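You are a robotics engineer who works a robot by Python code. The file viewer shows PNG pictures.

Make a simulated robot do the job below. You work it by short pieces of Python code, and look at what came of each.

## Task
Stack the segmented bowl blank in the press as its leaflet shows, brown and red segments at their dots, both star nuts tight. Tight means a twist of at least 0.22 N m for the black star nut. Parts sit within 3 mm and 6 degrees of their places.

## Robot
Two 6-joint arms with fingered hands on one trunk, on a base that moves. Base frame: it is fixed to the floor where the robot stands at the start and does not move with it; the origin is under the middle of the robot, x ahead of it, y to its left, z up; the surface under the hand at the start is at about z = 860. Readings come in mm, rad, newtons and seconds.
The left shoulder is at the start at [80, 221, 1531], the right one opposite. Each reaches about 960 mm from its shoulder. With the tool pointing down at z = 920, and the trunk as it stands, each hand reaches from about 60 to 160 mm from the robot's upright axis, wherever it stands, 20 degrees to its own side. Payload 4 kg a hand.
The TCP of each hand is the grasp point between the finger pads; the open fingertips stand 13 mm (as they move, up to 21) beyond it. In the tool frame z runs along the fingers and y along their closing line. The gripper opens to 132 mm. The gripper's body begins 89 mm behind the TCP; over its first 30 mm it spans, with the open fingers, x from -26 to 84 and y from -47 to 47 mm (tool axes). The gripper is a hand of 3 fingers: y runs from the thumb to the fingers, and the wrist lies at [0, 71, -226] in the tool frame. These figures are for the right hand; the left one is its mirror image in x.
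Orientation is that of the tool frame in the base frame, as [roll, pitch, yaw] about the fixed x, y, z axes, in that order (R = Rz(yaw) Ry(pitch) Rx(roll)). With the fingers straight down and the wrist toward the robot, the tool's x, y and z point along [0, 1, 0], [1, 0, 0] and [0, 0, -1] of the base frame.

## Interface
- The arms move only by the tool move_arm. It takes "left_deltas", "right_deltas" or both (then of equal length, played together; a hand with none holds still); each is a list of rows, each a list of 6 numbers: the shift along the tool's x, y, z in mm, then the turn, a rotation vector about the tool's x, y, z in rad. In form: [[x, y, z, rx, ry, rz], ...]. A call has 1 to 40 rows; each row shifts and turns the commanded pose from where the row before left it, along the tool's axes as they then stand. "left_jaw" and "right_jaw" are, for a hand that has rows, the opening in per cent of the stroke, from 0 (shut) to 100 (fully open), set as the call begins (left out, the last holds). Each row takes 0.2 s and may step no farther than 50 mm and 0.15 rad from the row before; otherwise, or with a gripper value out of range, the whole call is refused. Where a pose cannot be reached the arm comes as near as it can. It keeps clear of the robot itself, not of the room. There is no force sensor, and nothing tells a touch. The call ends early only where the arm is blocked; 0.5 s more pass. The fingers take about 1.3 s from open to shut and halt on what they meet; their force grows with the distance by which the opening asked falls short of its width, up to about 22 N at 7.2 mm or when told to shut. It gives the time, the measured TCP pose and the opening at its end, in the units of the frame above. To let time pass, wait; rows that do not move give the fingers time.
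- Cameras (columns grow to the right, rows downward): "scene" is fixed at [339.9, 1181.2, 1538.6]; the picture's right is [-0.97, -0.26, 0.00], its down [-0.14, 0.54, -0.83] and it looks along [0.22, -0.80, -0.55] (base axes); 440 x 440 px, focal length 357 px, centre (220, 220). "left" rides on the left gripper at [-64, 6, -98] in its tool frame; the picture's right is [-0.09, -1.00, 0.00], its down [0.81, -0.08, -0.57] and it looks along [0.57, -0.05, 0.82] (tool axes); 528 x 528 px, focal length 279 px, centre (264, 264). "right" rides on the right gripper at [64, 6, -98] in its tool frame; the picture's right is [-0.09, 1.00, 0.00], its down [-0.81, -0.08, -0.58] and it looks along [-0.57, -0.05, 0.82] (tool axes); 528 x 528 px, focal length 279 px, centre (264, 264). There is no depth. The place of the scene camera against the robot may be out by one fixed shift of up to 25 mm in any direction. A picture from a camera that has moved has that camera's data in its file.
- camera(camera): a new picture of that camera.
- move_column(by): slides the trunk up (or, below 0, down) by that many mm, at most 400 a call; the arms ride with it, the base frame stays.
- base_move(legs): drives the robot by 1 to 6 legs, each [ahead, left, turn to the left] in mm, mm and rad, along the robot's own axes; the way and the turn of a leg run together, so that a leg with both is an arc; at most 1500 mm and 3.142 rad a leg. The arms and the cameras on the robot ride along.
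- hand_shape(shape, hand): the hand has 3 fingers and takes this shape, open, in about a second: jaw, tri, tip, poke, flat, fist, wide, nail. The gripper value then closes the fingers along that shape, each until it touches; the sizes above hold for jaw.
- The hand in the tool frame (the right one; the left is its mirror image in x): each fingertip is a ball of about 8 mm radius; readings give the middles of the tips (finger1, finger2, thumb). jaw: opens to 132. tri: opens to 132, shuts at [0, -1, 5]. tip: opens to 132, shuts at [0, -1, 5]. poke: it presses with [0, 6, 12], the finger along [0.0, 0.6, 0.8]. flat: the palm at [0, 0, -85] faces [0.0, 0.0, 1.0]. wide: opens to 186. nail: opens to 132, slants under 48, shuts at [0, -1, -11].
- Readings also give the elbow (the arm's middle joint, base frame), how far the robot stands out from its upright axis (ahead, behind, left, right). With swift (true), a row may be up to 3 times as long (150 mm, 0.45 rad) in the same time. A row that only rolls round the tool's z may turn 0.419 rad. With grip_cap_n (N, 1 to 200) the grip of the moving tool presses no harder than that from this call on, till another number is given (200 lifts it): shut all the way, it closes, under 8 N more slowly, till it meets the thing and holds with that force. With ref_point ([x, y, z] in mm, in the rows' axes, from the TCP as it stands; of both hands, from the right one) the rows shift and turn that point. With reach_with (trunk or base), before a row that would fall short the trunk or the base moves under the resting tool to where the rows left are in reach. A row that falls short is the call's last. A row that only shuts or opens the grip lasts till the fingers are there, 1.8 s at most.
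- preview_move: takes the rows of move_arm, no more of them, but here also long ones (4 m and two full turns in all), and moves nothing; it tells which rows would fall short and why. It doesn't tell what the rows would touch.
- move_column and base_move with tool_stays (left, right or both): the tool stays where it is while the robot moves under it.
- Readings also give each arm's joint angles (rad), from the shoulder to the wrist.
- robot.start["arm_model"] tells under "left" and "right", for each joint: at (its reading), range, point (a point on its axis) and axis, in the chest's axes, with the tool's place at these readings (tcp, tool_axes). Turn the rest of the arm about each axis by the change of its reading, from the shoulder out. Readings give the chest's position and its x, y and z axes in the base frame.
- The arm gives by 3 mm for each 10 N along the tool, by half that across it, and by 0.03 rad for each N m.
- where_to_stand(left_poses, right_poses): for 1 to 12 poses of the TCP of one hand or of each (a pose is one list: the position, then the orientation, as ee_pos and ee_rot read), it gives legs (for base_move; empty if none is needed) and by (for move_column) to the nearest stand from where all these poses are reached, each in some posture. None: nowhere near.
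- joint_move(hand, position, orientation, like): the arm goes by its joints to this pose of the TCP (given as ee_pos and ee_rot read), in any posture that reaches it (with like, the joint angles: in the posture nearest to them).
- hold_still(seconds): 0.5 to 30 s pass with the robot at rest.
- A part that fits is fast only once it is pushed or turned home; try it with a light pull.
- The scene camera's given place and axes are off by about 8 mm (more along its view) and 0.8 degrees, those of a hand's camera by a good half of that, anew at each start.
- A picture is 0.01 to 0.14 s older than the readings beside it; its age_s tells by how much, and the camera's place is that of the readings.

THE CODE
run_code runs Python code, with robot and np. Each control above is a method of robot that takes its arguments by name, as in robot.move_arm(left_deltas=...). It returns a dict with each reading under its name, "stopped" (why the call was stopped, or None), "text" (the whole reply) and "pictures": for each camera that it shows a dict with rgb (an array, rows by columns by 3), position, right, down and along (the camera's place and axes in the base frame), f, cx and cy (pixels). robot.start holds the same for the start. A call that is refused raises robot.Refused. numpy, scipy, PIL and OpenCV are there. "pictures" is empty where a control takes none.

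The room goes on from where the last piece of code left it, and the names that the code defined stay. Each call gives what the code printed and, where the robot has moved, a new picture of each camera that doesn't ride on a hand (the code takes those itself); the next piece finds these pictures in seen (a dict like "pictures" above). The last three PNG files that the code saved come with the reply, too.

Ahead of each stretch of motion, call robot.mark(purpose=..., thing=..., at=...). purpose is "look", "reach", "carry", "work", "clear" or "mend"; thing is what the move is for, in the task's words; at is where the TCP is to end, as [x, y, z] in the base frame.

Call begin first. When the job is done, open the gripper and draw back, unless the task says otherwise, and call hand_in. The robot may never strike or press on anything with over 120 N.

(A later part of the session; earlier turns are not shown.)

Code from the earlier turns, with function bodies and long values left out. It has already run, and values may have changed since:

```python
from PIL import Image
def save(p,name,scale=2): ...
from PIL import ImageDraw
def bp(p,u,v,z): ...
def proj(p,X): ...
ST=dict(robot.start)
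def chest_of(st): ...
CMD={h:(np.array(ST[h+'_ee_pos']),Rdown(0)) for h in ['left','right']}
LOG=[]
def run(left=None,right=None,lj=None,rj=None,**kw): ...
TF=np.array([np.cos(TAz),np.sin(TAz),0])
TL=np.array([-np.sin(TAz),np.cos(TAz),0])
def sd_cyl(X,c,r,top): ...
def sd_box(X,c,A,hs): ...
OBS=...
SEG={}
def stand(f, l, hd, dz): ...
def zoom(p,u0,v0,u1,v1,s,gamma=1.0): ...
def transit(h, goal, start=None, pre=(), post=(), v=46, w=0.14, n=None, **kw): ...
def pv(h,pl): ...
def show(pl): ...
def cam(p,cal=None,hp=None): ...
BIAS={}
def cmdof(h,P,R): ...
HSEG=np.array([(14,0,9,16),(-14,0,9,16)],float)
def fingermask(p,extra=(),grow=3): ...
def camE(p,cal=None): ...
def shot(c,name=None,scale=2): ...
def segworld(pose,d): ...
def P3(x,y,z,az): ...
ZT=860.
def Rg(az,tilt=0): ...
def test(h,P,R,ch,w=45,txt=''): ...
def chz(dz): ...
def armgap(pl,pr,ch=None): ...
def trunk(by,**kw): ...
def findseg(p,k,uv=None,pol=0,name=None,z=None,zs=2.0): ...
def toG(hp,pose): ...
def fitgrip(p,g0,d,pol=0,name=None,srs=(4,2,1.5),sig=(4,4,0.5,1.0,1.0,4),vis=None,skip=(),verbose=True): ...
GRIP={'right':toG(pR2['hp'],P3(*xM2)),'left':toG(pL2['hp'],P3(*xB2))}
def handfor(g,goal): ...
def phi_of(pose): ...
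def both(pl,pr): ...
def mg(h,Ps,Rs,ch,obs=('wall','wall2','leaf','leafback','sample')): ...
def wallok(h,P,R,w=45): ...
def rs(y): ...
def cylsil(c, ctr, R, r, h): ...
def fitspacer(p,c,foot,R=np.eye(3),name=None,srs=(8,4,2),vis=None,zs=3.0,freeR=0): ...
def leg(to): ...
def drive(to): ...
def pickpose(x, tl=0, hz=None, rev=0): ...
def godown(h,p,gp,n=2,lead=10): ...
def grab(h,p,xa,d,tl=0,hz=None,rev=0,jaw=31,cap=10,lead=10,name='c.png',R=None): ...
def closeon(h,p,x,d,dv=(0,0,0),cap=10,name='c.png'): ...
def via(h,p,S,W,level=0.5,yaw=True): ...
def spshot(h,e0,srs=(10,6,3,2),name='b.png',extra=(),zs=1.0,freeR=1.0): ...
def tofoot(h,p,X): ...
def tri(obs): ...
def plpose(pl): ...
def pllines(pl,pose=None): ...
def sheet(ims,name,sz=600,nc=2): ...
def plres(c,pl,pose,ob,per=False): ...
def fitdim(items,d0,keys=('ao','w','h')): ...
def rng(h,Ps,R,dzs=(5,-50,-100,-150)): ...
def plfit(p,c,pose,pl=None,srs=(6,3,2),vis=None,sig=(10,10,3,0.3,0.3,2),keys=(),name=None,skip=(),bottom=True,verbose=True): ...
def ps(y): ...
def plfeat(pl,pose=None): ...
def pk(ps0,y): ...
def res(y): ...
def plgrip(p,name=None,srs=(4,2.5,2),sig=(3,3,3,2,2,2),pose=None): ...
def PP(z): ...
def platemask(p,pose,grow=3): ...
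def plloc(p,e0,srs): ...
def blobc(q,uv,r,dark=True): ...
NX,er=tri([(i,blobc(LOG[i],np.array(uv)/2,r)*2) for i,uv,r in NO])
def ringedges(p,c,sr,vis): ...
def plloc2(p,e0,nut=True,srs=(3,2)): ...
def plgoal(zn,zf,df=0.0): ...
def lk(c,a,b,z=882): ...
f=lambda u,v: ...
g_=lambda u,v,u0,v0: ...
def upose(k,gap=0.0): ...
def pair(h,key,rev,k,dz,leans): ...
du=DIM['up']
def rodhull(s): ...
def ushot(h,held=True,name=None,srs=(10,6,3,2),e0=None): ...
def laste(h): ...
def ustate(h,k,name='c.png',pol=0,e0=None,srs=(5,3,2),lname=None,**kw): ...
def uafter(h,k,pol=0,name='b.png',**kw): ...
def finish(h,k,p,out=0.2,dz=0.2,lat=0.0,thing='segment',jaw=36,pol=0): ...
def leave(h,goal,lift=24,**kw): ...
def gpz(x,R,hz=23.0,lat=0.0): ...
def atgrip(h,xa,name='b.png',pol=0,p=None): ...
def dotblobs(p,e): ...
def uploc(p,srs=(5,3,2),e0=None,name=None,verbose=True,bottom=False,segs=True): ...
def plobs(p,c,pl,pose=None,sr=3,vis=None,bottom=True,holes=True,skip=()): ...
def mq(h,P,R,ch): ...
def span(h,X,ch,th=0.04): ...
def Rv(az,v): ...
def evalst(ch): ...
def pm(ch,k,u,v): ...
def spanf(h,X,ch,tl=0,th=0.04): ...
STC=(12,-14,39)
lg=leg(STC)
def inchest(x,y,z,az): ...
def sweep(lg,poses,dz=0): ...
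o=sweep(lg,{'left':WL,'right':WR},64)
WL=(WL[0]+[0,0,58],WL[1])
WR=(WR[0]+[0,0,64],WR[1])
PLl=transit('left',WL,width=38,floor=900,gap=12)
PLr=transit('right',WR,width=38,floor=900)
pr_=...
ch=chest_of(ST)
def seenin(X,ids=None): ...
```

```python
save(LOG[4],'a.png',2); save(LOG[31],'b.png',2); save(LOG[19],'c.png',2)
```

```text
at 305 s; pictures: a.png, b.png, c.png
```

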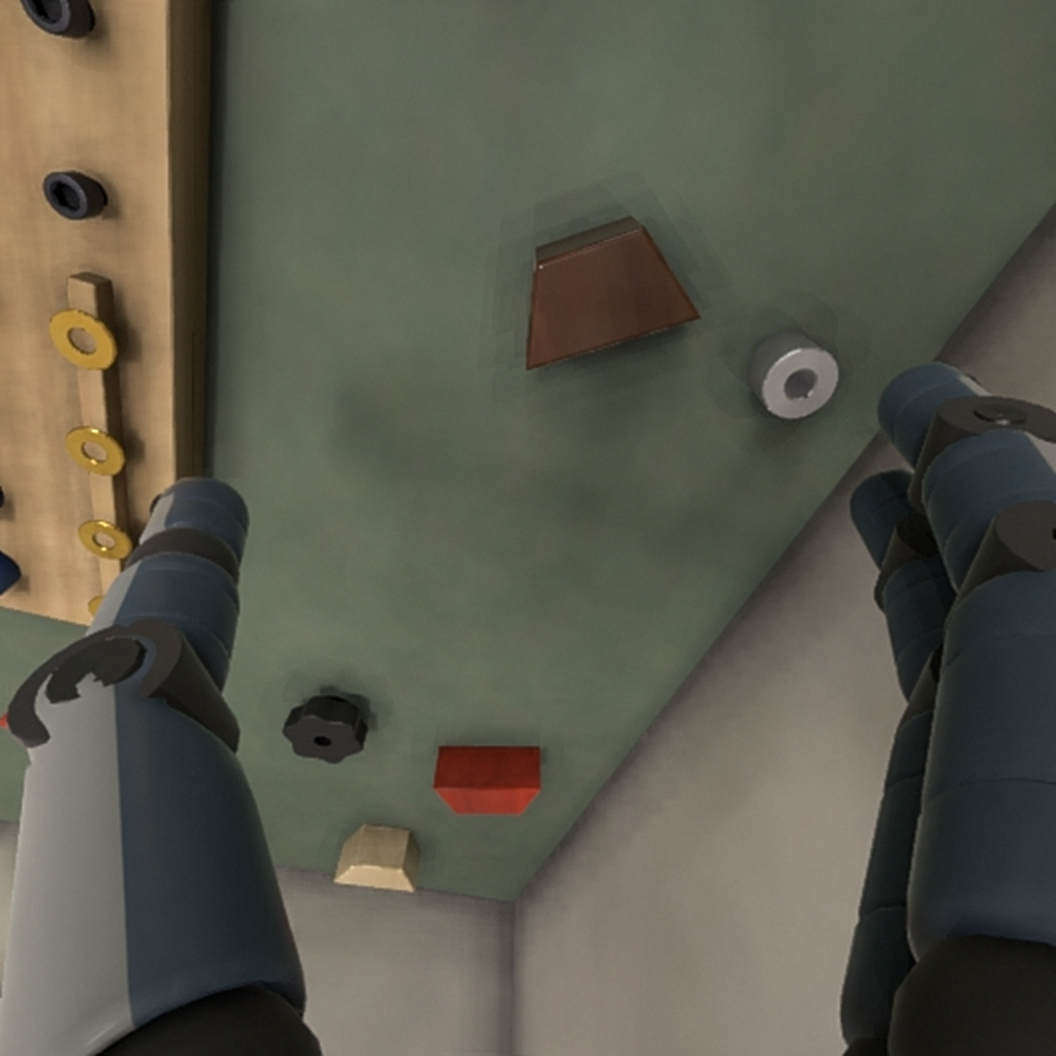

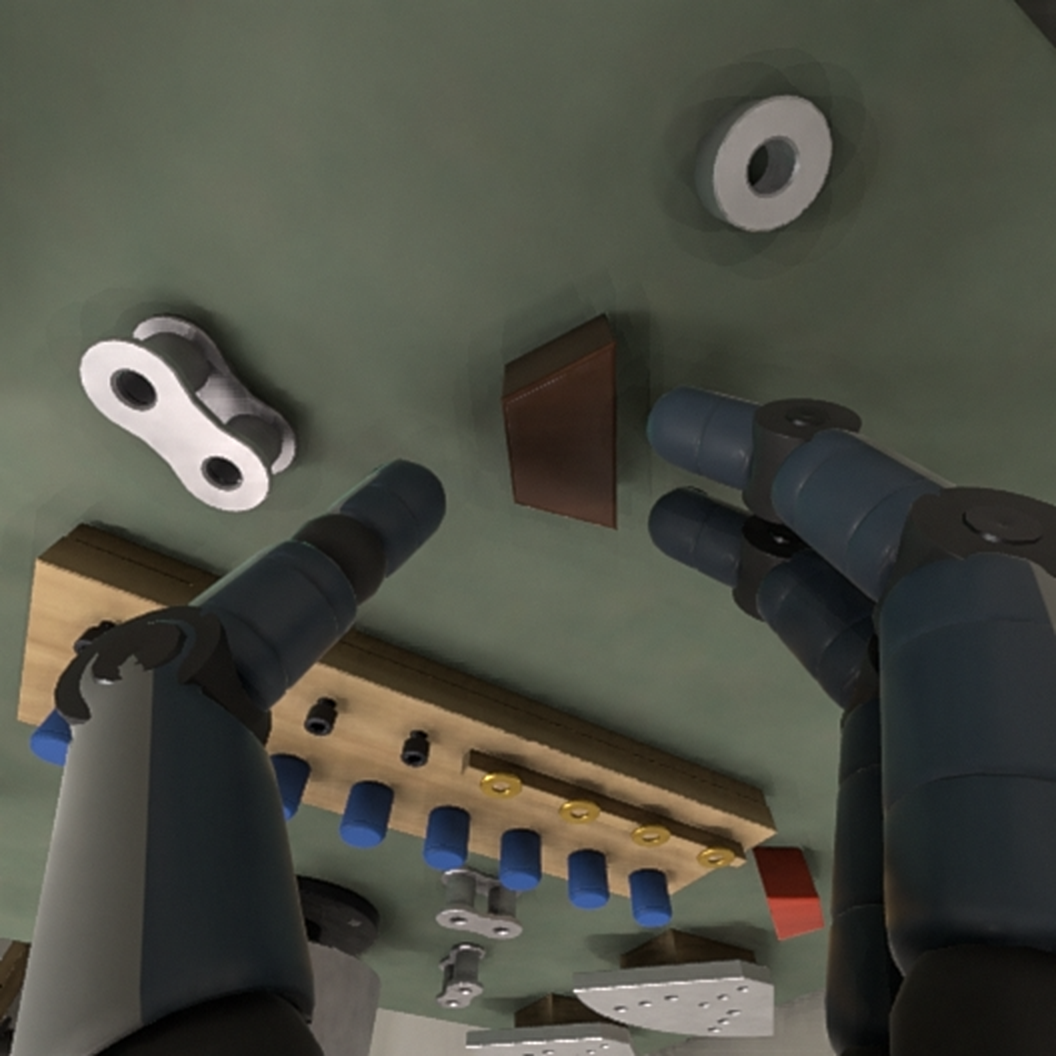

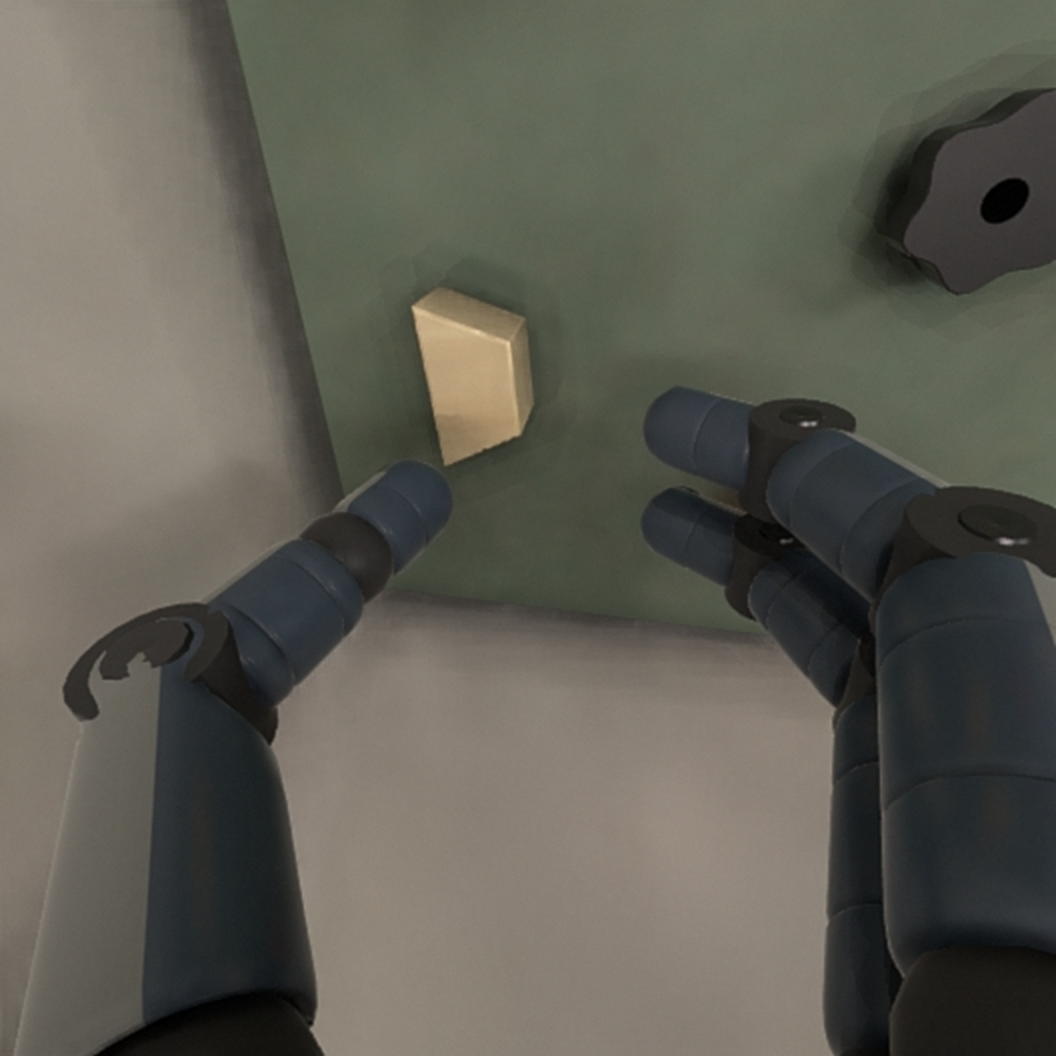

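```python
xR2=findseg(LOG[31],'R2',uv=(394,444),name='a.png'); xR1=findseg(LOG[4],'R1',uv=(244,388),name='b.png')
c=camE(LOG[31]); 
for nm,uv,z in (('board far back',(775,833),876),('board far front',(660,905),876),('board near back',(38,560),876),('board near front',(18,720),876),('last peg',(652,915),896),('link a',(480,925),883),('link b',(455,998),883)):
    X=bp(c,uv[0]/2,uv[1]/2,z); print(nm,X.round(),(X@TF).round(),(X@TL).round())
c=camE(pr_)
for nm,uv,z in (('board near back',(503,401),876),('board near front',(490,198),876),('peg',(437,266),896)):
    X=bp(c,uv[0]/2,uv[1]/2,z); print(nm,X.round(),(X@TF).round(),(X@TL).round())
print('N2',bp(camE(LOG[19]),1005/2,200/2,881.3).round(1),bp(camE(LOG[4]),322/2,741/2,881.3).round(1))
print('R2 table',(xR2[:3]@TF).round(),(xR2[:3]@TL).round())
```

```text
seg [ 211.4  -724.61  859.72  -62.16] {'45': (0.1, 9), 'i56': (0.16, 5), '67': (0.28, 5), '47': (-0.15, 5), '12': (0.68, 5), 'v2': (-0.56, 11), 'v1': (0.26, 11)}
seg [ 395.66 -808.37  860.73   84.38] {'i45': (-0.12, 23), '56': (0.05, 7), '67': (-0.04, 14), '47': (-0.06, 6), '01': (0.02, 22), 'v1': (0.02, 9), 'v0': (-0.03, 9)}
board far back [ 277. -691.  876.] 546.0 -506.0
board far front [ 197. -658.  876.] 459.0 -511.0
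board near back [ 403. -421.  876.] 544.0 -208.0
board near front [ 322. -384.  876.] 455.0 -209.0
last peg [ 237. -641.  896.] 488.0 -478.0
link a [ 178. -565.  883.] 403.0 -434.0
link b [  60. -556.  883.] 292.0 -477.0
board near back [ 407. -429.  876.] 551.0 -214.0
board near front [ 329. -391.  876.] 464.0 -213.0
peg [ 338. -420.  896.] 485.0 -235.0
N2 [ 323.7 -759.6  881.3] [ 324.1 -755.6  881.3]
R2 table 501.0 -565.0
at 305 s; pictures: a.png, b.png
```

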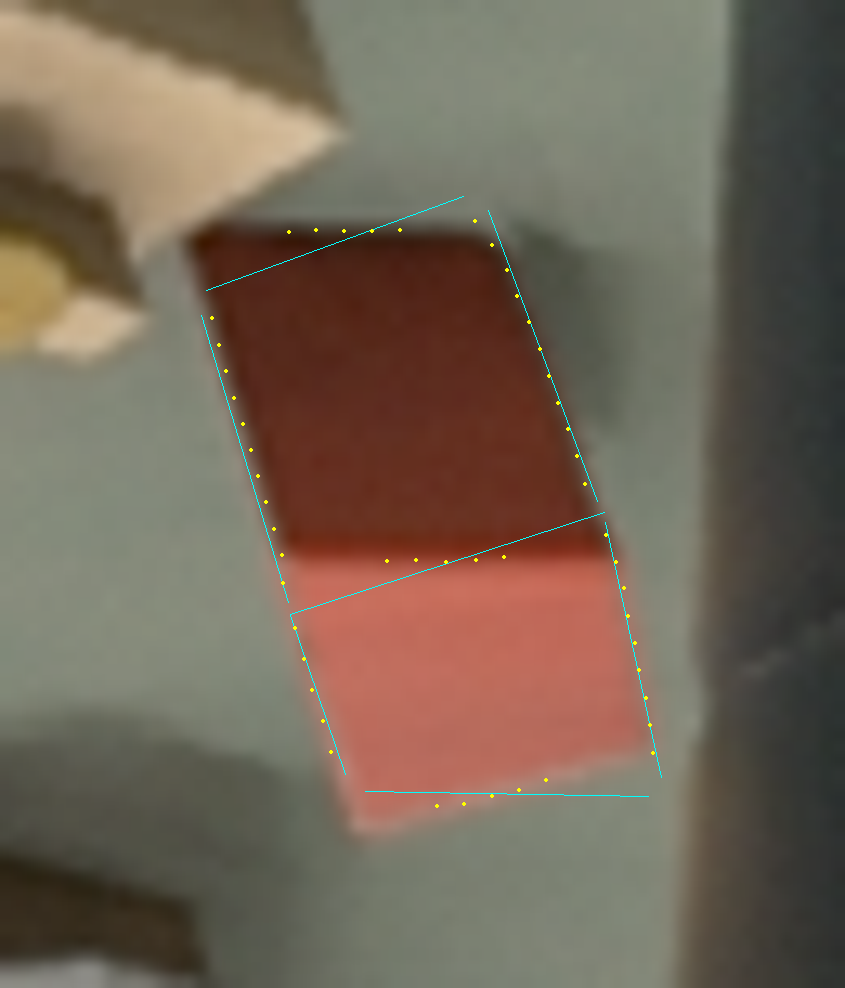

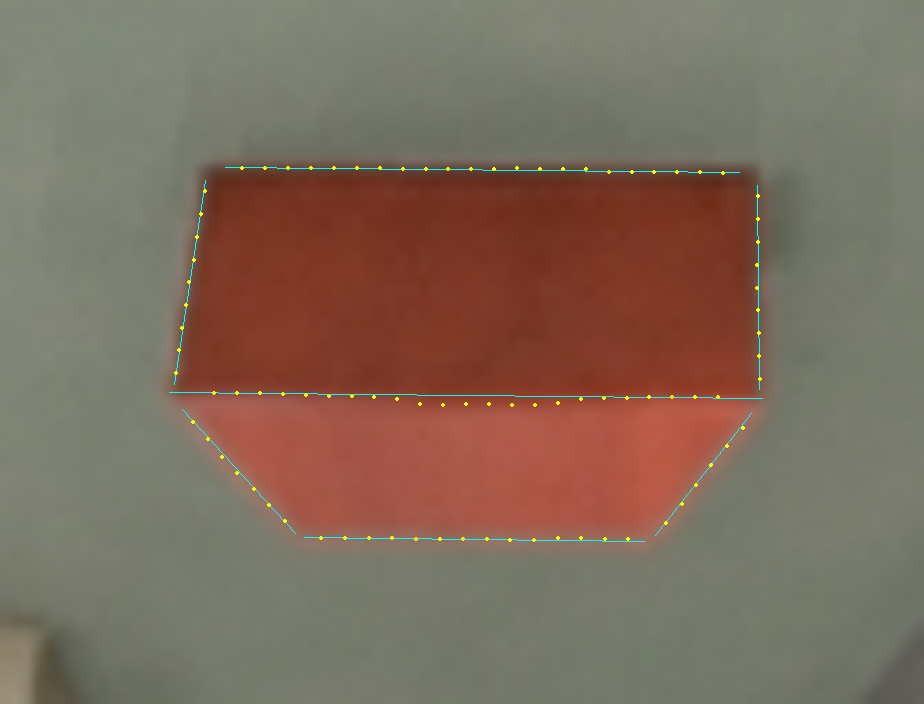

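```python
SEG['R2']=np.array([211,-724,118.]); xR2=findseg(LOG[31],'R2',uv=(394,444),name='a.png'); print((xR2[:3]@TF).round(),(xR2[:3]@TL).round())
# recheck Y1's heading from the scene camera
q=[shot('scene') for _ in range(3)]; A1=np.mean([t['rgb'].astype(float) for t in q+[LOG[0],LOG[5]]],0)
Image.fromarray(np.clip(A1*1.3,0,255).astype(np.uint8)).crop((322,116,354,146)).resize((32*28,30*28),Image.LANCZOS).save('b.png')
for az in (3,183): V=segworld(P3(219,-803,860.5,az),du); print(az,((proj(q[0],V)[0]-[322,116])*28).round().tolist())
V=segworld(P3(*xR2),du); print(((proj(q[0],V)[0]-[322,116])*28).round().tolist())
```

```text
seg [ 215.18 -722.67  860.82  116.84] {'56': (0.14, 10), '67': (-0.08, 6), 'i47': (0.24, 10), '01': (-0.57, 10), 'v1': (0.24, 11), '03': (-0.18, 10), 'v3': (0.22, 11)}
503.0 -561.0
3 [[341.0, 388.0], [354.0, 475.0], [466.0, 468.0], [456.0, 411.0], [361.0, 279.0], [375.0, 364.0], [487.0, 357.0], [477.0, 301.0]]
183 [[469.0, 484.0], [453.0, 396.0], [343.0, 403.0], [352.0, 460.0], [490.0, 372.0], [474.0, 286.0], [363.0, 294.0], [372.0, 349.0]]
[[329.0, 609.0], [576.0, 590.0], [478.0, 553.0], [320.0, 566.0], [350.0, 495.0], [598.0, 476.0], [500.0, 440.0], [341.0, 453.0]]
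at 305 s; pictures: a.png, b.png
```

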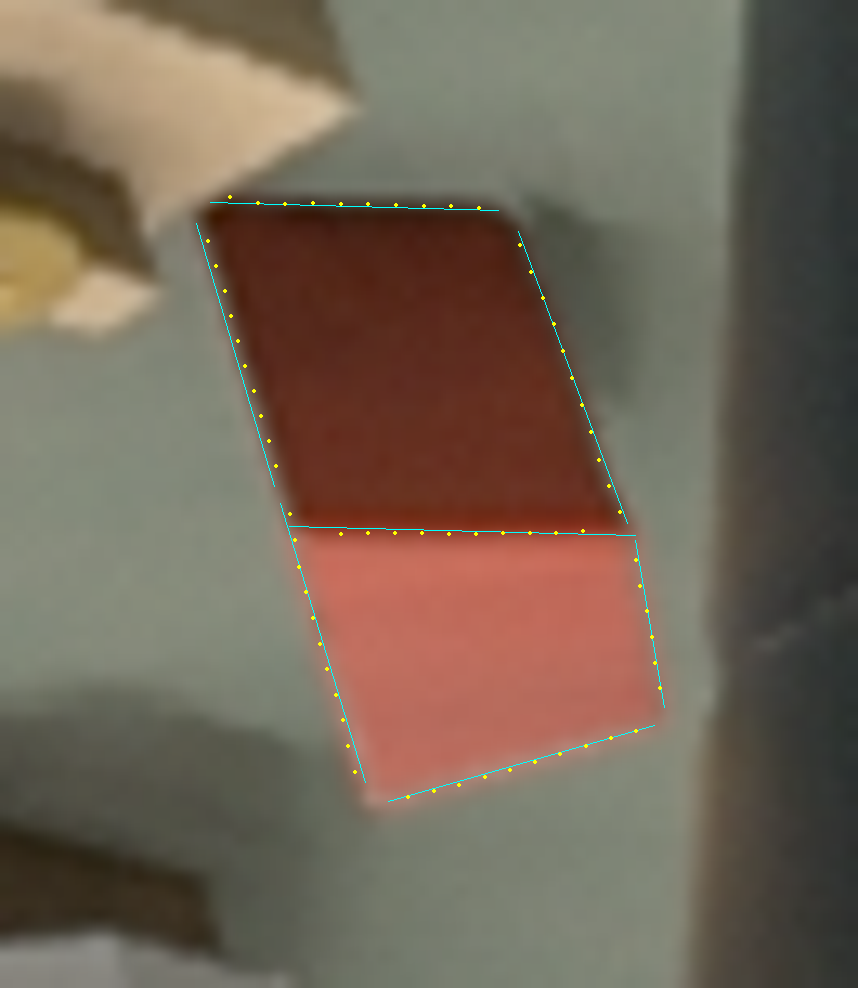

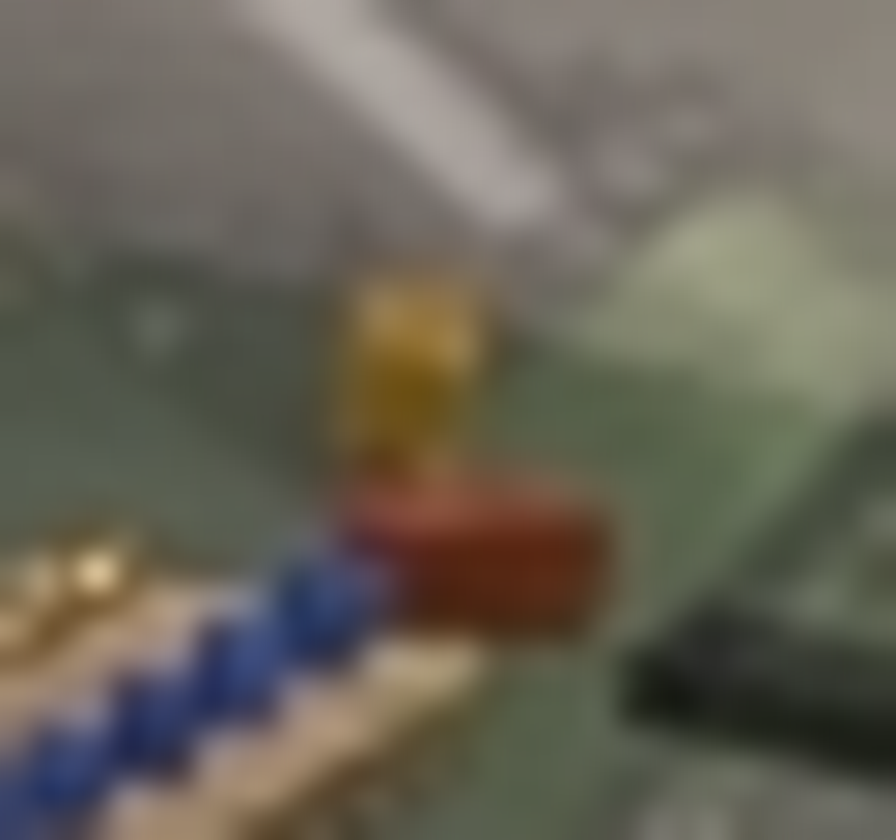

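```python
ims=[]
for i,q in enumerate(LOG):
    if q['cam']!='right': continue
    c=camE(q); (u,v),z=proj(c,np.array([219,-803,873.]))
    if z>30 and -25<u<553 and -25<v<480:
        a=q['rgb'].astype(float); yl=(a[...,0]>1.12*a[...,1])&(a[...,1]>2.0*a[...,2])&(a[...,1]>0.55*a[...,0]); u0,v0=int(np.clip(u-50,0,428)),int(np.clip(v-50,0,428)); n=yl[v0:v0+100,u0:u0+100].sum()
        print(i,round(u),round(v),round(z),n)
        if n>8: ims.append(zoom(q,u0,v0,u0+100,v0+100,5,0.8))
if ims: sheet(ims[:6],'a.png',500,3)
```

```text
2 82 395 303 0
4 82 395 303 0
31 470 448 293 1
36 514 468 263 7
48 222 460 870 37
at 305 s; pictures: a.png
```

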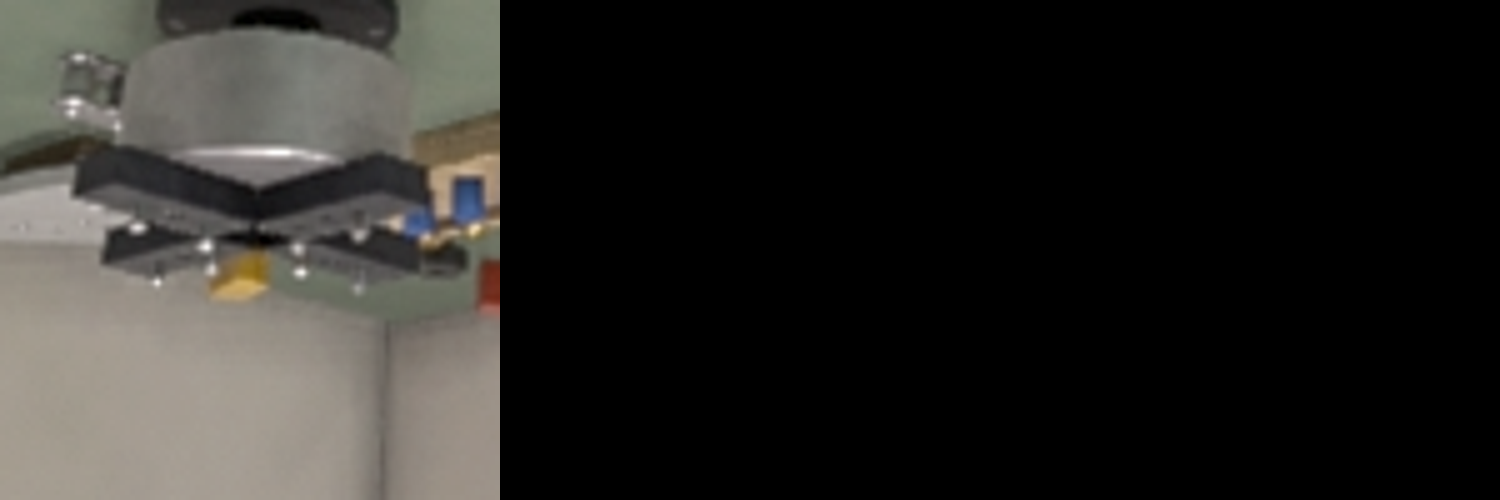

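```python
q=LOG[48]; c=camE(q); ims=[]
# position from this picture and the scene camera (corrected by the red segment)
for az in (-15,3,25,165,183,205):
    V=segworld(P3(219,-803,860.5,az),du); uv=proj(c,V)[0]; sh=np.array([219.8,485.0-0])*0
    im=zoom(q,208,470,232,494,22,0.9); d=ImageDraw.Draw(im); top=uv[4:]; top=top-top.mean(0)+[219.6,485.9]
    d.polygon([tuple(x) for x in (top-[208,470])*22],outline=(0,255,255)); d.text((5,5),str(az),fill=(255,255,255)); ims.append(im)
sheet(ims,'a.png',500,3); print(proj(c,np.array([219,-803,885.]))[0],c['position'],bp(c,219.6,485.9,885))
```

```text
[221.331 464.888] [ -75.389  201.154 1105.769] [  310.042 -1107.236   885.   ]
at 305 s; pictures: a.png
```

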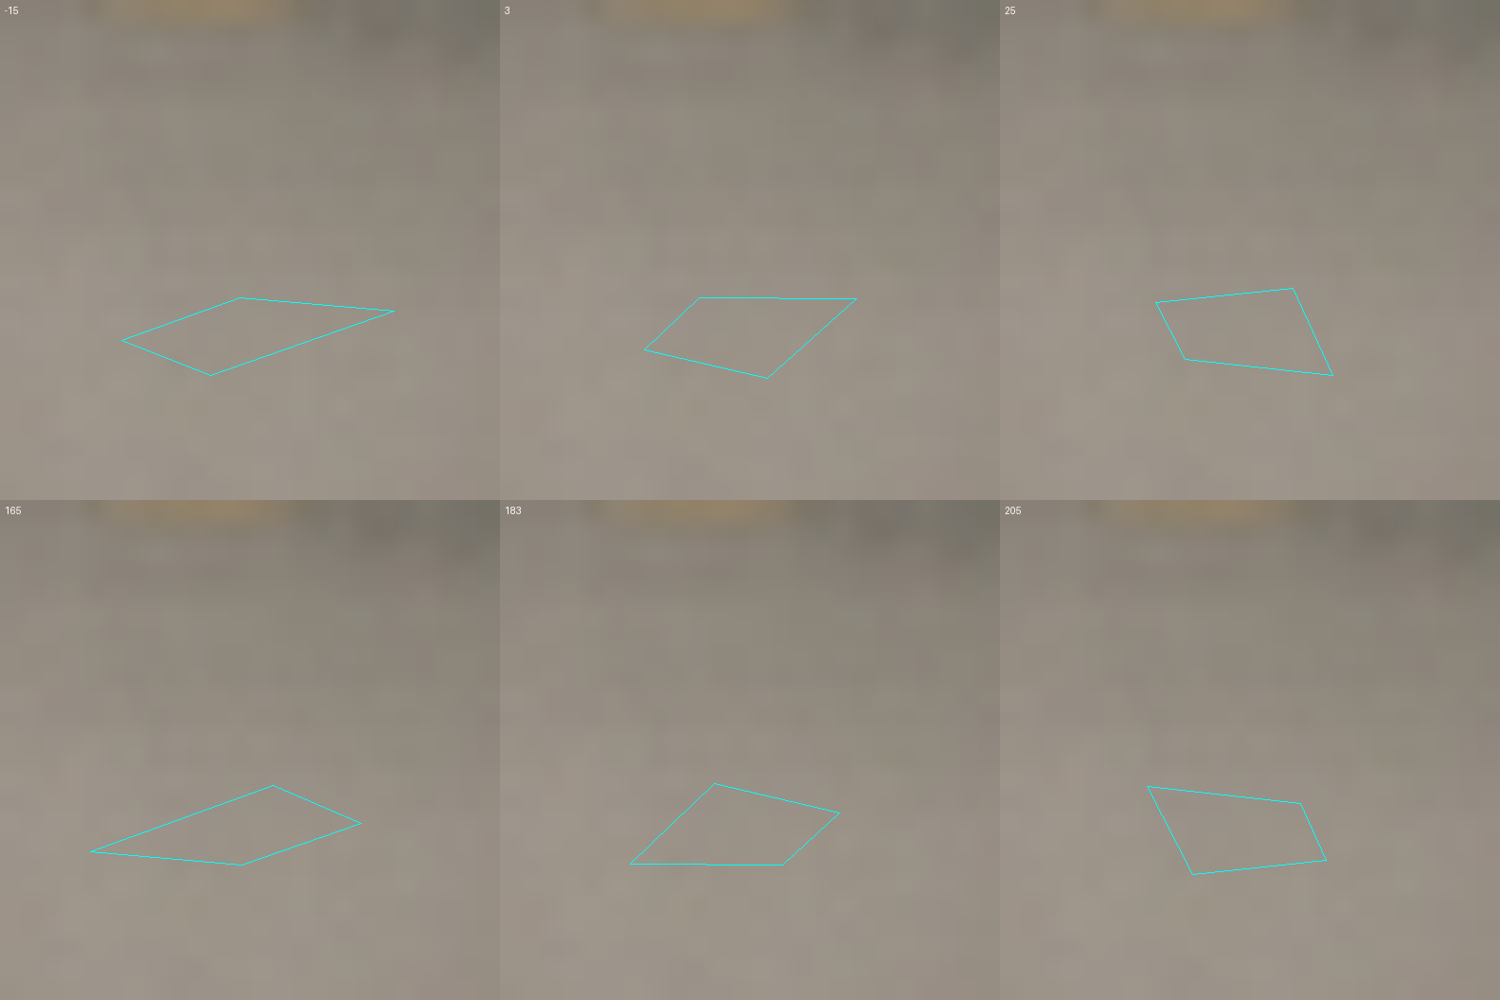

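```python
ims=[]
for az in (-8,3,None,172,183,190):
    im=zoom(q,208,452,232,476,22,0.9); d=ImageDraw.Draw(im)
    if az is not None:
        V=segworld(P3(222,-828,860.5,az),du); uv=proj(c,V)[0]; sh=np.array([219.7,467.9])-uv[4:].mean(0); uv=uv+sh
        d.polygon([tuple(x) for x in (uv[4:]-[208,452])*22],outline=(0,255,255))
        for i in range(4): d.line([tuple((uv[i]-[208,452])*22),tuple((uv[i+4]-[208,452])*22)],fill=(0,255,255))
    d.text((5,5),str(az),fill=(255,255,255)); ims.append(im)
sheet(ims,'a.png',500,3); print(bp(c,219.7,467.9,884.5))
```

```text
[ 226.518 -843.41   884.5  ]
at 305 s; pictures: a.png
```

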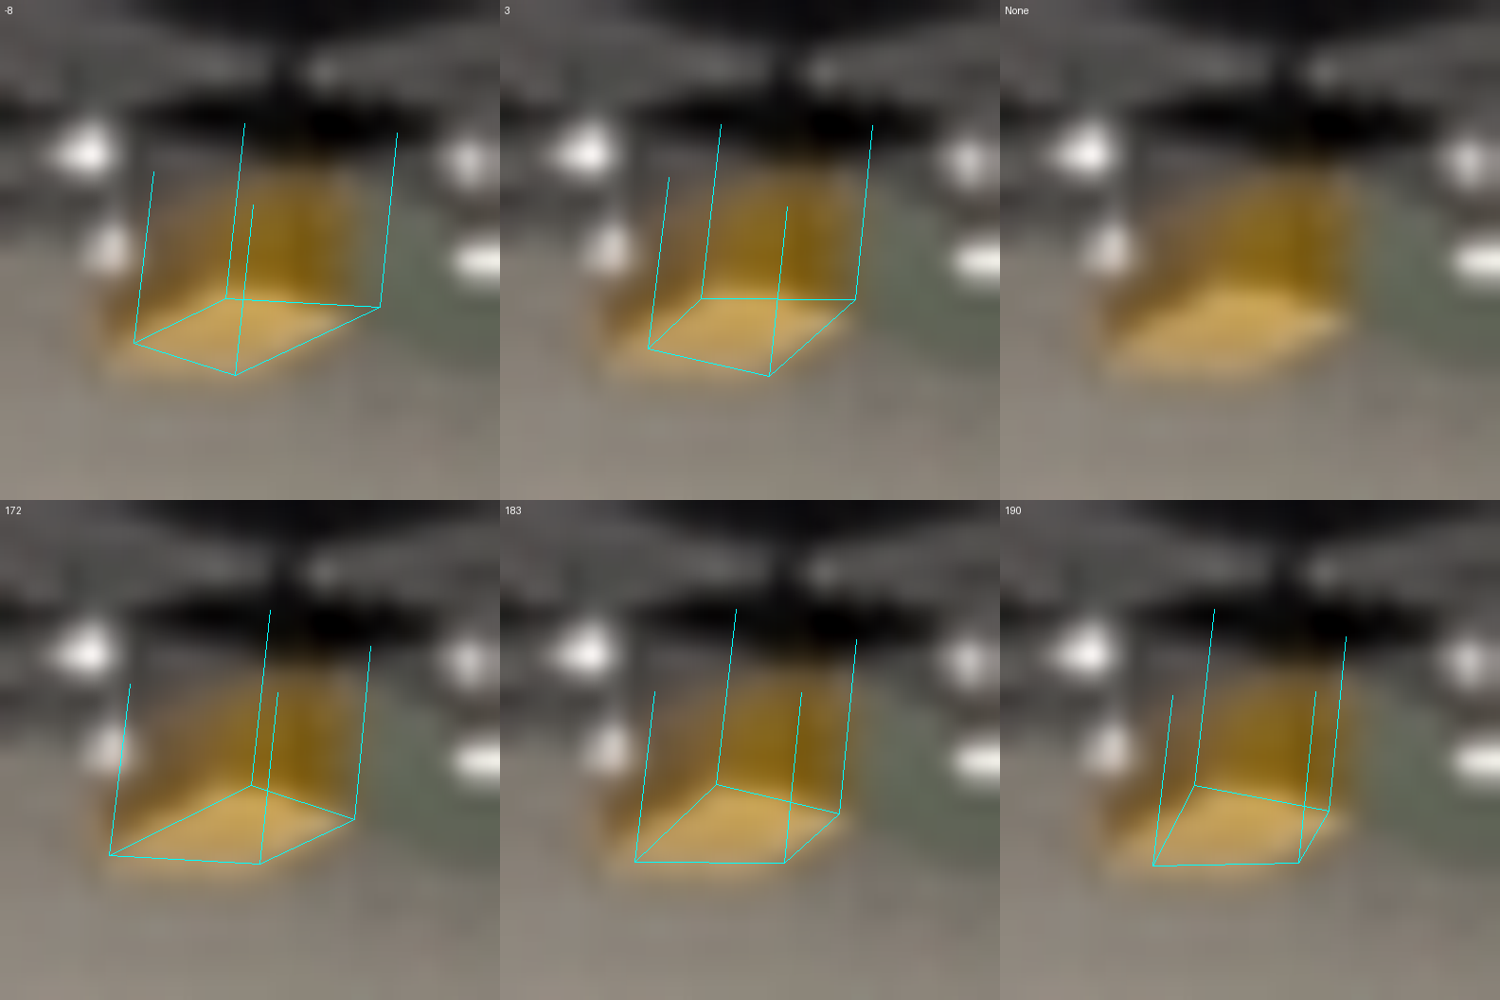

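```python
SEG['Y1']=np.array([223,-828,175.]); z0=ST['chest position'][2]-1531
for k,u,vs in (('R1',6,[(0,0,-7),(0,6,-7),(0,0,-10)]),('R1',2,[(0,-13,-7),(0,-10,-7)]),('R2',2,[(0,-13,0),(0,-13,-6),(0,-13,6)]),('R2',6,[(0,0,0)]),('Y1',5,[(0,0,-10),(0,0,-14),(0,-7,-12),(180,0,0),(180,0,-8),(180,-7,-8)])):
    for v in vs:
        s=SEG[k]; line=[]
        for dz in (0,-30,-60,-90,-120,-150):
            m,Q=pm(chz(dz),k,u,v); line.append('%5.2f/%5.2f'%(m[:2].min(),m[2:].min()))
        print(k,u,v,'room',round(wallok('right',np.r_[s[:2],884],Rv(s[2],v),41)),'J7',Q[0,6].round(1),Q[2,6].round(1),' '.join(line))
print([mg('right',[[324,-757,882]]*3,[Rg(a) for a in (20,60,150)],chz(dz)).round(2) for dz in (0,-30,-60,-90)])
```

```text
R1 6 (0, 0, -7) room 30 J7 -2.5 2.5 -0.68/ 0.70 -0.37/ 0.65 -0.07/ 0.60  0.21/ 0.55  0.48/ 0.51  0.51/ 0.46
R1 6 (0, 6, -7) room 34 J7 -2.4 2.4 -0.52/ 0.80 -0.20/ 0.74  0.11/ 0.68  0.40/ 0.63  0.53/ 0.57  0.53/ 0.52
R1 6 (0, 0, -10) room 35 J7 -2.5 2.5 -0.62/ 0.70 -0.31/ 0.65 -0.01/ 0.60  0.28/ 0.55  0.49/ 0.50  0.49/ 0.44
R1 2 (0, -13, -7) room 21 J7 -2.5 -0.5 -1.17/ 0.17 -0.88/ 0.07 -0.61/-0.02 -0.34/-0.10 -0.09/-0.18  0.14/-0.25
R1 2 (0, -10, -7) room 23 J7 -2.5 -0.5 -1.04/ 0.15 -0.75/ 0.05 -0.47/-0.04 -0.20/-0.12  0.05/-0.20  0.29/-0.28
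R2 2 (0, -13, 0) room 77 J7 2.8 -0.6  0.23/ 0.17  0.23/ 0.06  0.21/-0.03  0.19/-0.12  0.18/-0.20  0.17/-0.27
R2 2 (0, -13, -6) room 70 J7 2.8 -0.5  0.19/ 0.17  0.19/ 0.07  0.19/-0.02  0.19/-0.10  0.18/-0.18  0.16/-0.26
R2 2 (0, -13, 6) room 85 J7 2.8 -0.6  0.20/ 0.17  0.19/ 0.06  0.19/-0.04  0.18/-0.13  0.18/-0.21  0.18/-0.29
R2 6 (0, 0, 0) room 92 J7 2.8 2.5  0.19/ 0.69  0.19/ 0.65  0.19/ 0.61  0.19/ 0.57  0.19/ 0.53  0.19/ 0.49
Y1 5 (0, 0, -10) room -46 J7 1.5 -2.9 -1.63/ 0.16 -1.34/ 0.16 -1.07/ 0.16 -0.81/ 0.16 -0.56/ 0.15 -0.33/ 0.15
Y1 5 (0, 0, -14) room -60 J7 1.6 -2.9 -1.87/ 0.09 -1.59/ 0.10 -1.31/ 0.11 -1.06/ 0.12 -0.81/ 0.13 -0.58/ 0.13
Y1 5 (0, -7, -12) room -43 J7 1.6 -2.9 -1.73/ 0.11 -1.45/ 0.12 -1.18/ 0.13 -0.93/ 0.13 -0.69/ 0.14 -0.46/ 0.14
Y1 5 (180, 0, 0) room 24 J7 -1.1 0.4 -1.52/-0.18 -1.24/-0.27 -0.96/-0.35 -0.70/-0.44 -0.45/-0.52 -0.22/-0.60
Y1 5 (180, 0, -8) room 38 J7 -1.1 0.4 -1.15/-0.18 -0.85/-0.28 -0.57/-0.37 -0.30/-0.45 -0.04/-0.53  0.20/-0.61
Y1 5 (180, -7, -8) room 34 J7 -1.2 0.4 -0.96/-0.12 -0.66/-0.21 -0.38/-0.30 -0.11/-0.39  0.15/-0.47  0.30/-0.55
[array([-0.72, -0.11, -0.01]), array([-0.41,  0.21,  0.32]), array([-0.12,  0.51,  0.33]), array([0.16, 0.51, 0.33])]
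at 305 s; pictures: none, as the robot has not moved
```

```python
for k,u,vs in (('Y1',5,[(0,0,10),(0,0,14),(0,0,18),(0,-7,12),(0,-7,15),(0,-12,12),(0,-12,15)]),):
    for v in vs:
        s=SEG[k]; line=[]
        for dz in (0,-30,-60,-90,-120,-150):
            m,Q=pm(chz(dz),k,u,v); line.append('%5.2f/%5.2f'%(m[:2].min(),m[2:].min()))
        print(k,u,v,'room',round(wallok('right',np.r_[s[:2],884],Rv(s[2],v),41)),'J7',Q[0,6].round(1),Q[2,6].round(1),' '.join(line))
c=camE(LOG[19]); print([ (bp(c,u_/2,v_/2,860.5)@TL).round() for u_,v_ in ((400,592),(750,632))],[ (bp(c,u_/2,v_/2,860.5)@TF).round() for u_,v_ in ((228,0),(335,490))])
```

```text
Y1 5 (0, 0, 10) room 3 J7 1.6 -2.8 -0.61/ 0.36 -0.29/ 0.32  0.00/ 0.28  0.12/ 0.24  0.12/ 0.20  0.12/ 0.17
Y1 5 (0, 0, 14) room 10 J7 1.5 -2.8 -0.45/ 0.39 -0.13/ 0.34  0.13/ 0.29  0.13/ 0.25  0.13/ 0.20  0.13/ 0.16
Y1 5 (0, 0, 18) room 18 J7 1.5 -2.8 -0.30/ 0.41  0.02/ 0.35  0.13/ 0.30  0.13/ 0.25  0.13/ 0.21  0.13/ 0.16
Y1 5 (0, -7, 12) room 11 J7 1.6 -2.9 -0.51/ 0.29 -0.20/ 0.25  0.10/ 0.21  0.17/ 0.18  0.17/ 0.15  0.17/ 0.11
Y1 5 (0, -7, 15) room 17 J7 1.6 -2.9 -0.39/ 0.30 -0.08/ 0.26  0.17/ 0.22  0.17/ 0.18  0.17/ 0.14  0.17/ 0.11
Y1 5 (0, -12, 12) room 15 J7 1.6 -2.9 -0.53/ 0.23 -0.22/ 0.20  0.07/ 0.17  0.20/ 0.14  0.20/ 0.11  0.20/ 0.09
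Y1 5 (0, -12, 15) room 21 J7 1.6 -2.9 -0.41/ 0.24 -0.10/ 0.21  0.20/ 0.17  0.21/ 0.14  0.21/ 0.11  0.21/ 0.07
[np.float64(-713.0), np.float64(-562.0)] [np.float64(580.0), np.float64(724.0)]
at 305 s; pictures: none, as the robot has not moved
```

```python
OBS['board']=lambda X:sd_box(X,TF*503+TL*(-361)+np.array([0,0,878.]),np.array([TF,TL,[0,0,1]]).T,np.array([48,152,20.]))
OBS['link']=lambda X:sd_cyl(X,(455,-490),30,884)
s=xR1; vR1=(0,0,-7); BIAS['right']=(np.array([0.,1,-3]),np.eye(3))
gr_=cmdof('right',np.array([s[0],s[1],ZT+23.5+32+88]),Rv(s[3],vR1))
PLr=transit('right',gr_,width=41,floor=900); show(PLr)
if pv('right',PLr):
    robot.mark(purpose='reach',thing='red segment',at=[float(s[0]),float(s[1]),ZT+23.5])
    r=run(right=PLr,rj=41/1.32)
    if not r['stopped']:
        trunk(-88); pr_=shot('right','a.png'); xR1=findseg(pr_,'R1',name='b.png')
```

```text
right clear {} margin 0.25 self 35.0 tilt 7.0 zmax 1039.0 len 422.0 421.0
[ 377. -409. 1036.] az 69 tilt 0
[ 381. -451. 1031.] az 70 tilt 0
[ 385. -492. 1025.] az 71 tilt 1
[ 389. -534. 1020.] az 73 tilt 1
[ 392. -576. 1016.] az 74 tilt 2
[ 394. -618. 1011.] az 76 tilt 2
[ 396. -660. 1008.] az 78 tilt 3
[ 397. -702. 1004.] az 80 tilt 4
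[ 397. -744. 1002.] az 81 tilt 5
[ 396. -786. 1001.] az 83 tilt 6
[ 396. -807. 1000.] az 84 tilt 7
every row is in reach
right t 307.8 pos [ 392.8 -810.7 1000.9] err [-2.9 -3.3  0.4] rot err deg [ 0.18 -0.24 -0.4 ] w 41.2 stopped None
trunk [ -1.   -0.2 -88.5] None [-745.0, 95.0]
left t 309.5 pos [251.5 477.6 937.6] err [ 3.1 -8.7  2.6] rot err deg [ 0.07 -0.1  -0.37] w 34.6 stopped None
right t 309.5 pos [ 392.9 -812.9  913. ] err [-2.8 -5.5  0.5] rot err deg [ 0.07 -0.23 -0.42] w 41.2 stopped None
seg [ 395.5  -810.13  861.41   83.62] {'45': (-0.04, 44), 'i56': (0.62, 26), '67': (-0.13, 27), '47': (-0.07, 20), '12': (-0.06, 22), 'v2': (0.24, 9), 'v1': (0.02, 8)}
at 310 s; pictures: scene, a.png, b.png
```

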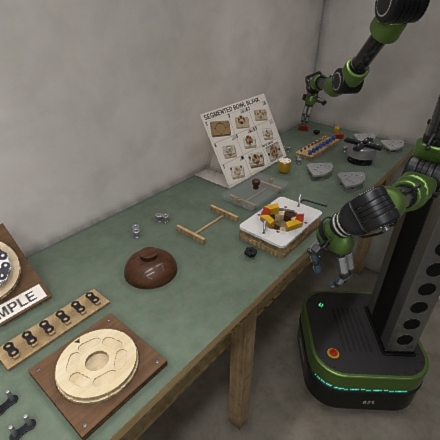

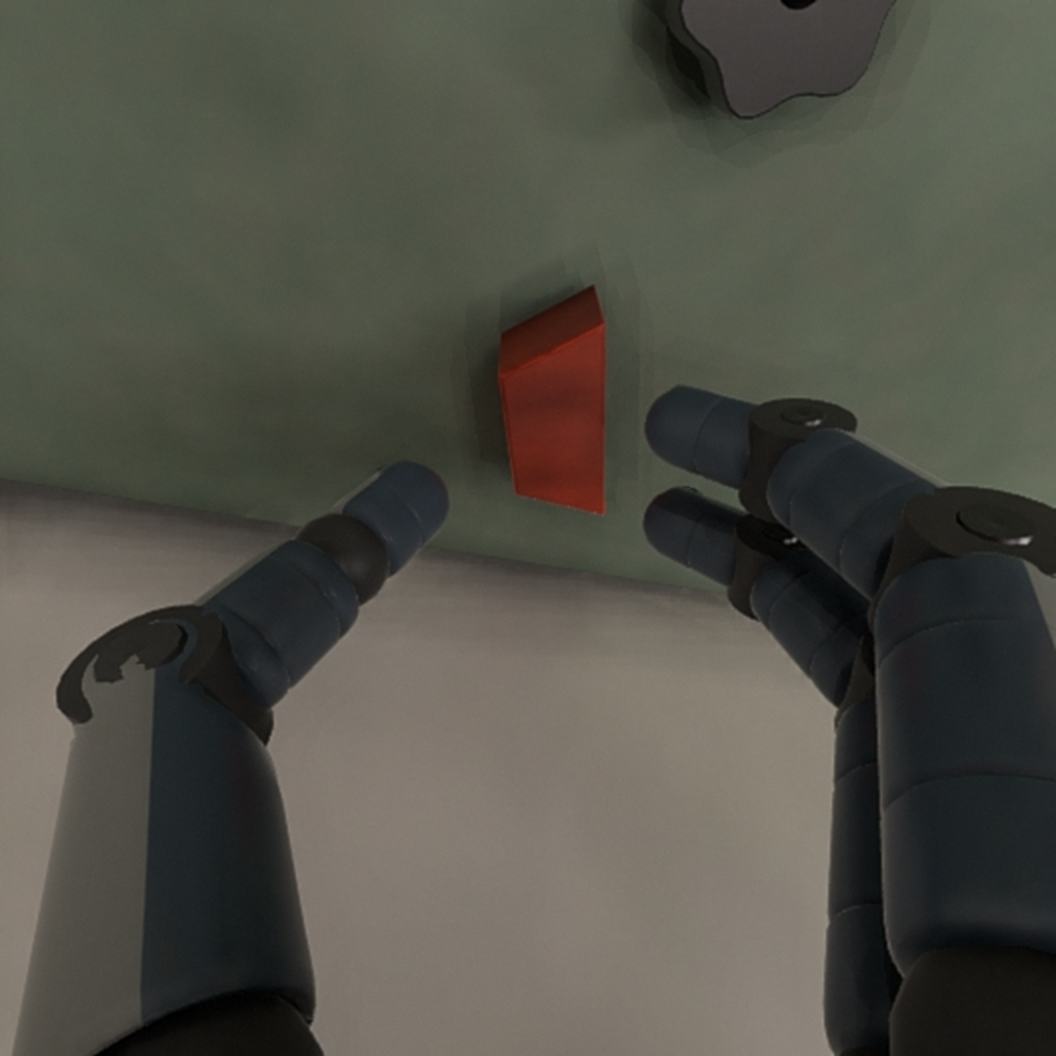

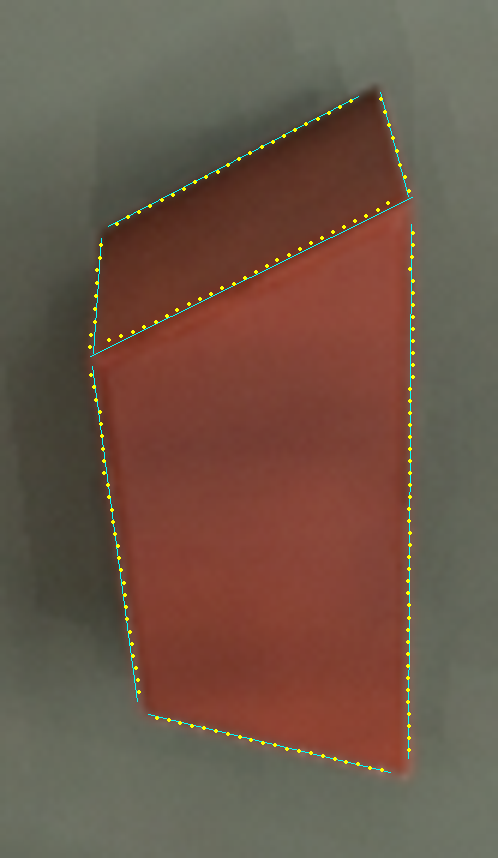

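```python
gp=gpz(xR1,Rv(xR1[3],vR1),24.0,0); test('right',*gp,chest_of(ST),41)
run(right=godown('right',pr_,gp,n=2,lead=9))
pr_,x=atgrip('right',xR1)
g0=toG(pr_['hp'],P3(*x))
if abs(g0[0][0]-2.3)<3 and abs(g0[0][1])<4 and 21.5<g0[0][2]<25: pr_=closeon('right',pr_,x,du); print(ST['right_gripper_width'])
```

```text
right margin 0.27 q [ 1.36  0.67 -0.    0.69 -0.4  -0.72 -2.34] self 311.0 {}
right t 310.7 pos [ 395.5 -808.1  884.6] err [-2.3 -2.   0.5] rot err deg [ 0.07  0.01 -0.55] w 41.2 stopped None
seg [ 395.   -809.12  859.35   83.7 ] {'45': (-0.04, 47), 'i56': (0.44, 32), '67': (-0.5, 30), '47': (-0.06, 23), '12': (-0.05, 26), 'v2': (0.33, 13), 'v1': (-0.22, 12)}
tips in segment frame (out,lat,z) [[30.0, 12.0, 17.1], [29.7, -11.3, 20.7], [-27.9, 0.3, 20.9]] yaw -0.24 grip [ 1.94 -2.09 24.24]
right t 312.4 pos [ 395.2 -808.2  884.2] err [-2.6 -2.1  0.1] rot err deg [ 0.07  0.01 -0.55] w 21.1 stopped None
grip change [-0.42 -0.01  1.28 -0.58  0.31  2.03] {'45': (0.04, 48), 'i56': (0.42, 32), '67': (-0.62, 27), '47': (-0.13, 24), '12': (-0.08, 26), 'v2': (0.69, 13), 'v1': (0.28, 12)}
[ 1.6  -2.6  22.99]
21.1
at 312 s; pictures: scene, b.png, c.png
```

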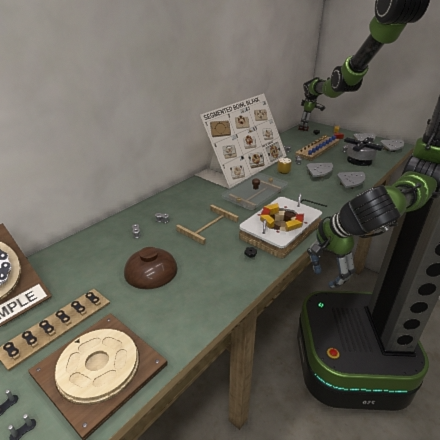

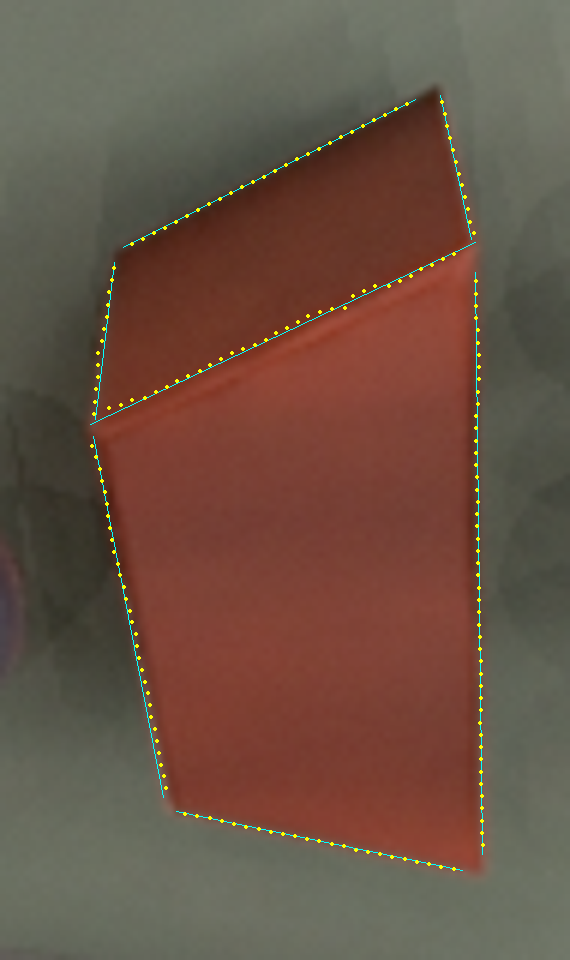

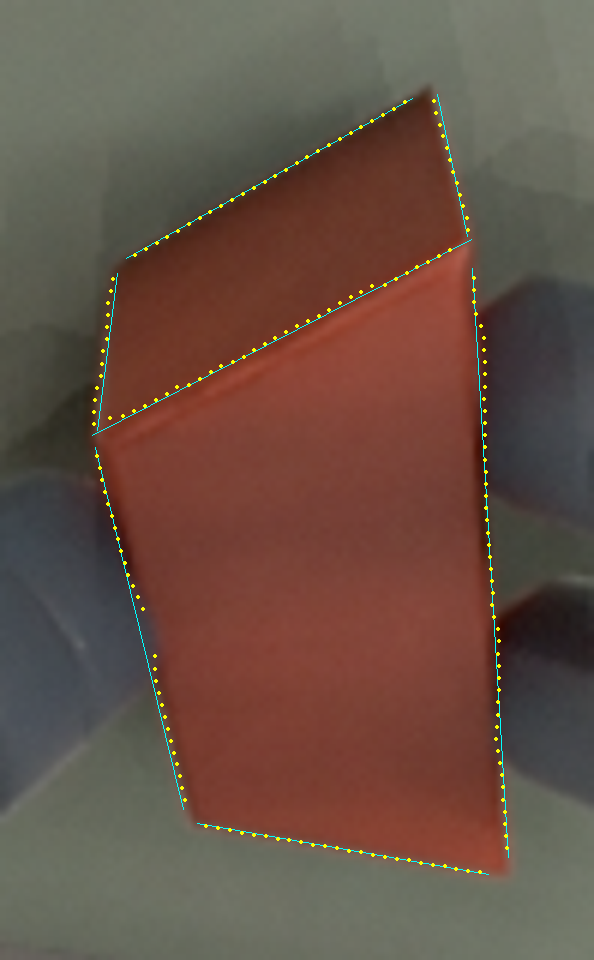

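```python
GRIP['right']=fitgrip(pr_,GRIP['right'],du,sig=(4,4,0.5,2,2,4))
OBS['nut2']=lambda X:sd_cyl(X,(324,-757),20,882)
U=upose(6); g=handfor(GRIP['right'],(U[0]+U[1]@[-9,-6,38],U[1])); gr_=cmdof('right',*g); c0=CMD['right']
PLr=transit('right',gr_,pre=[(c0[0]+[0,0,18],c0[1])],width=24,extra=HSEG,floor=880,up1=3,gap=14,N=18)
show(PLr); pv('right',PLr); print(len(PLr),armgap([CMD['left']],PLr).min())
```

```text
grip change [-0.08 -0.12 -0.19 -0.59  0.99 -0.18] {'45': (-0.04, 48), 'i56': (0.16, 32), '67': (-0.59, 27), '47': (0.02, 24), '12': (-0.05, 26), 'v2': (0.48, 12), 'v1': (0.01, 11)}
right clear {'leaf': 13, 'leafback': 20, 'wall': 28, 'rod2': 13, 'glue': 13, 'ring': 7, 'plate': 26, 'floor': -5} margin 0.08 self 7.0 tilt 39.0 zmax 983.0 len 1002.0 966.0
[ 399. -803.  905.] az 83 tilt 7
[ 405. -770.  933.] az 76 tilt 9
[ 411. -734.  950.] az 69 tilt 12
[ 416. -696.  959.] az 62 tilt 15
[ 420. -657.  965.] az 56 tilt 18
[ 423. -617.  969.] az 49 tilt 21
[ 426. -576.  972.] az 42 tilt 24
[ 429. -535.  975.] az 35 tilt 26
[ 432. -494.  978.] az 28 tilt 29
[ 436. -452.  981.] az 21 tilt 32
[ 442. -410.  983.] az 13 tilt 34
[ 452. -367.  982.] az 5 tilt 37
[ 463. -324.  981.] az -4 tilt 39
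[ 470. -279.  981.] az -14 tilt 39
[ 470. -234.  982.] az -23 tilt 39
[ 465. -190.  980.] az -32 tilt 36
[ 458. -146.  979.] az -40 tilt 33
[ 449. -101.  977.] az -47 tilt 29
[440. -58. 976.] az -53 tilt 25
[429. -14. 976.] az -60 tilt 21
[419.  28. 976.] az -66 tilt 16
[409.  69. 975.] az -72 tilt 12
[399. 106. 974.] az -78 tilt 8
[391. 136. 971.] az -85 tilt 5
[386. 155. 963.] az -91 tilt 4
[385. 158. 958.] az -94 tilt 6
every row is in reach
26 235.0
at 312 s; pictures: scene
```

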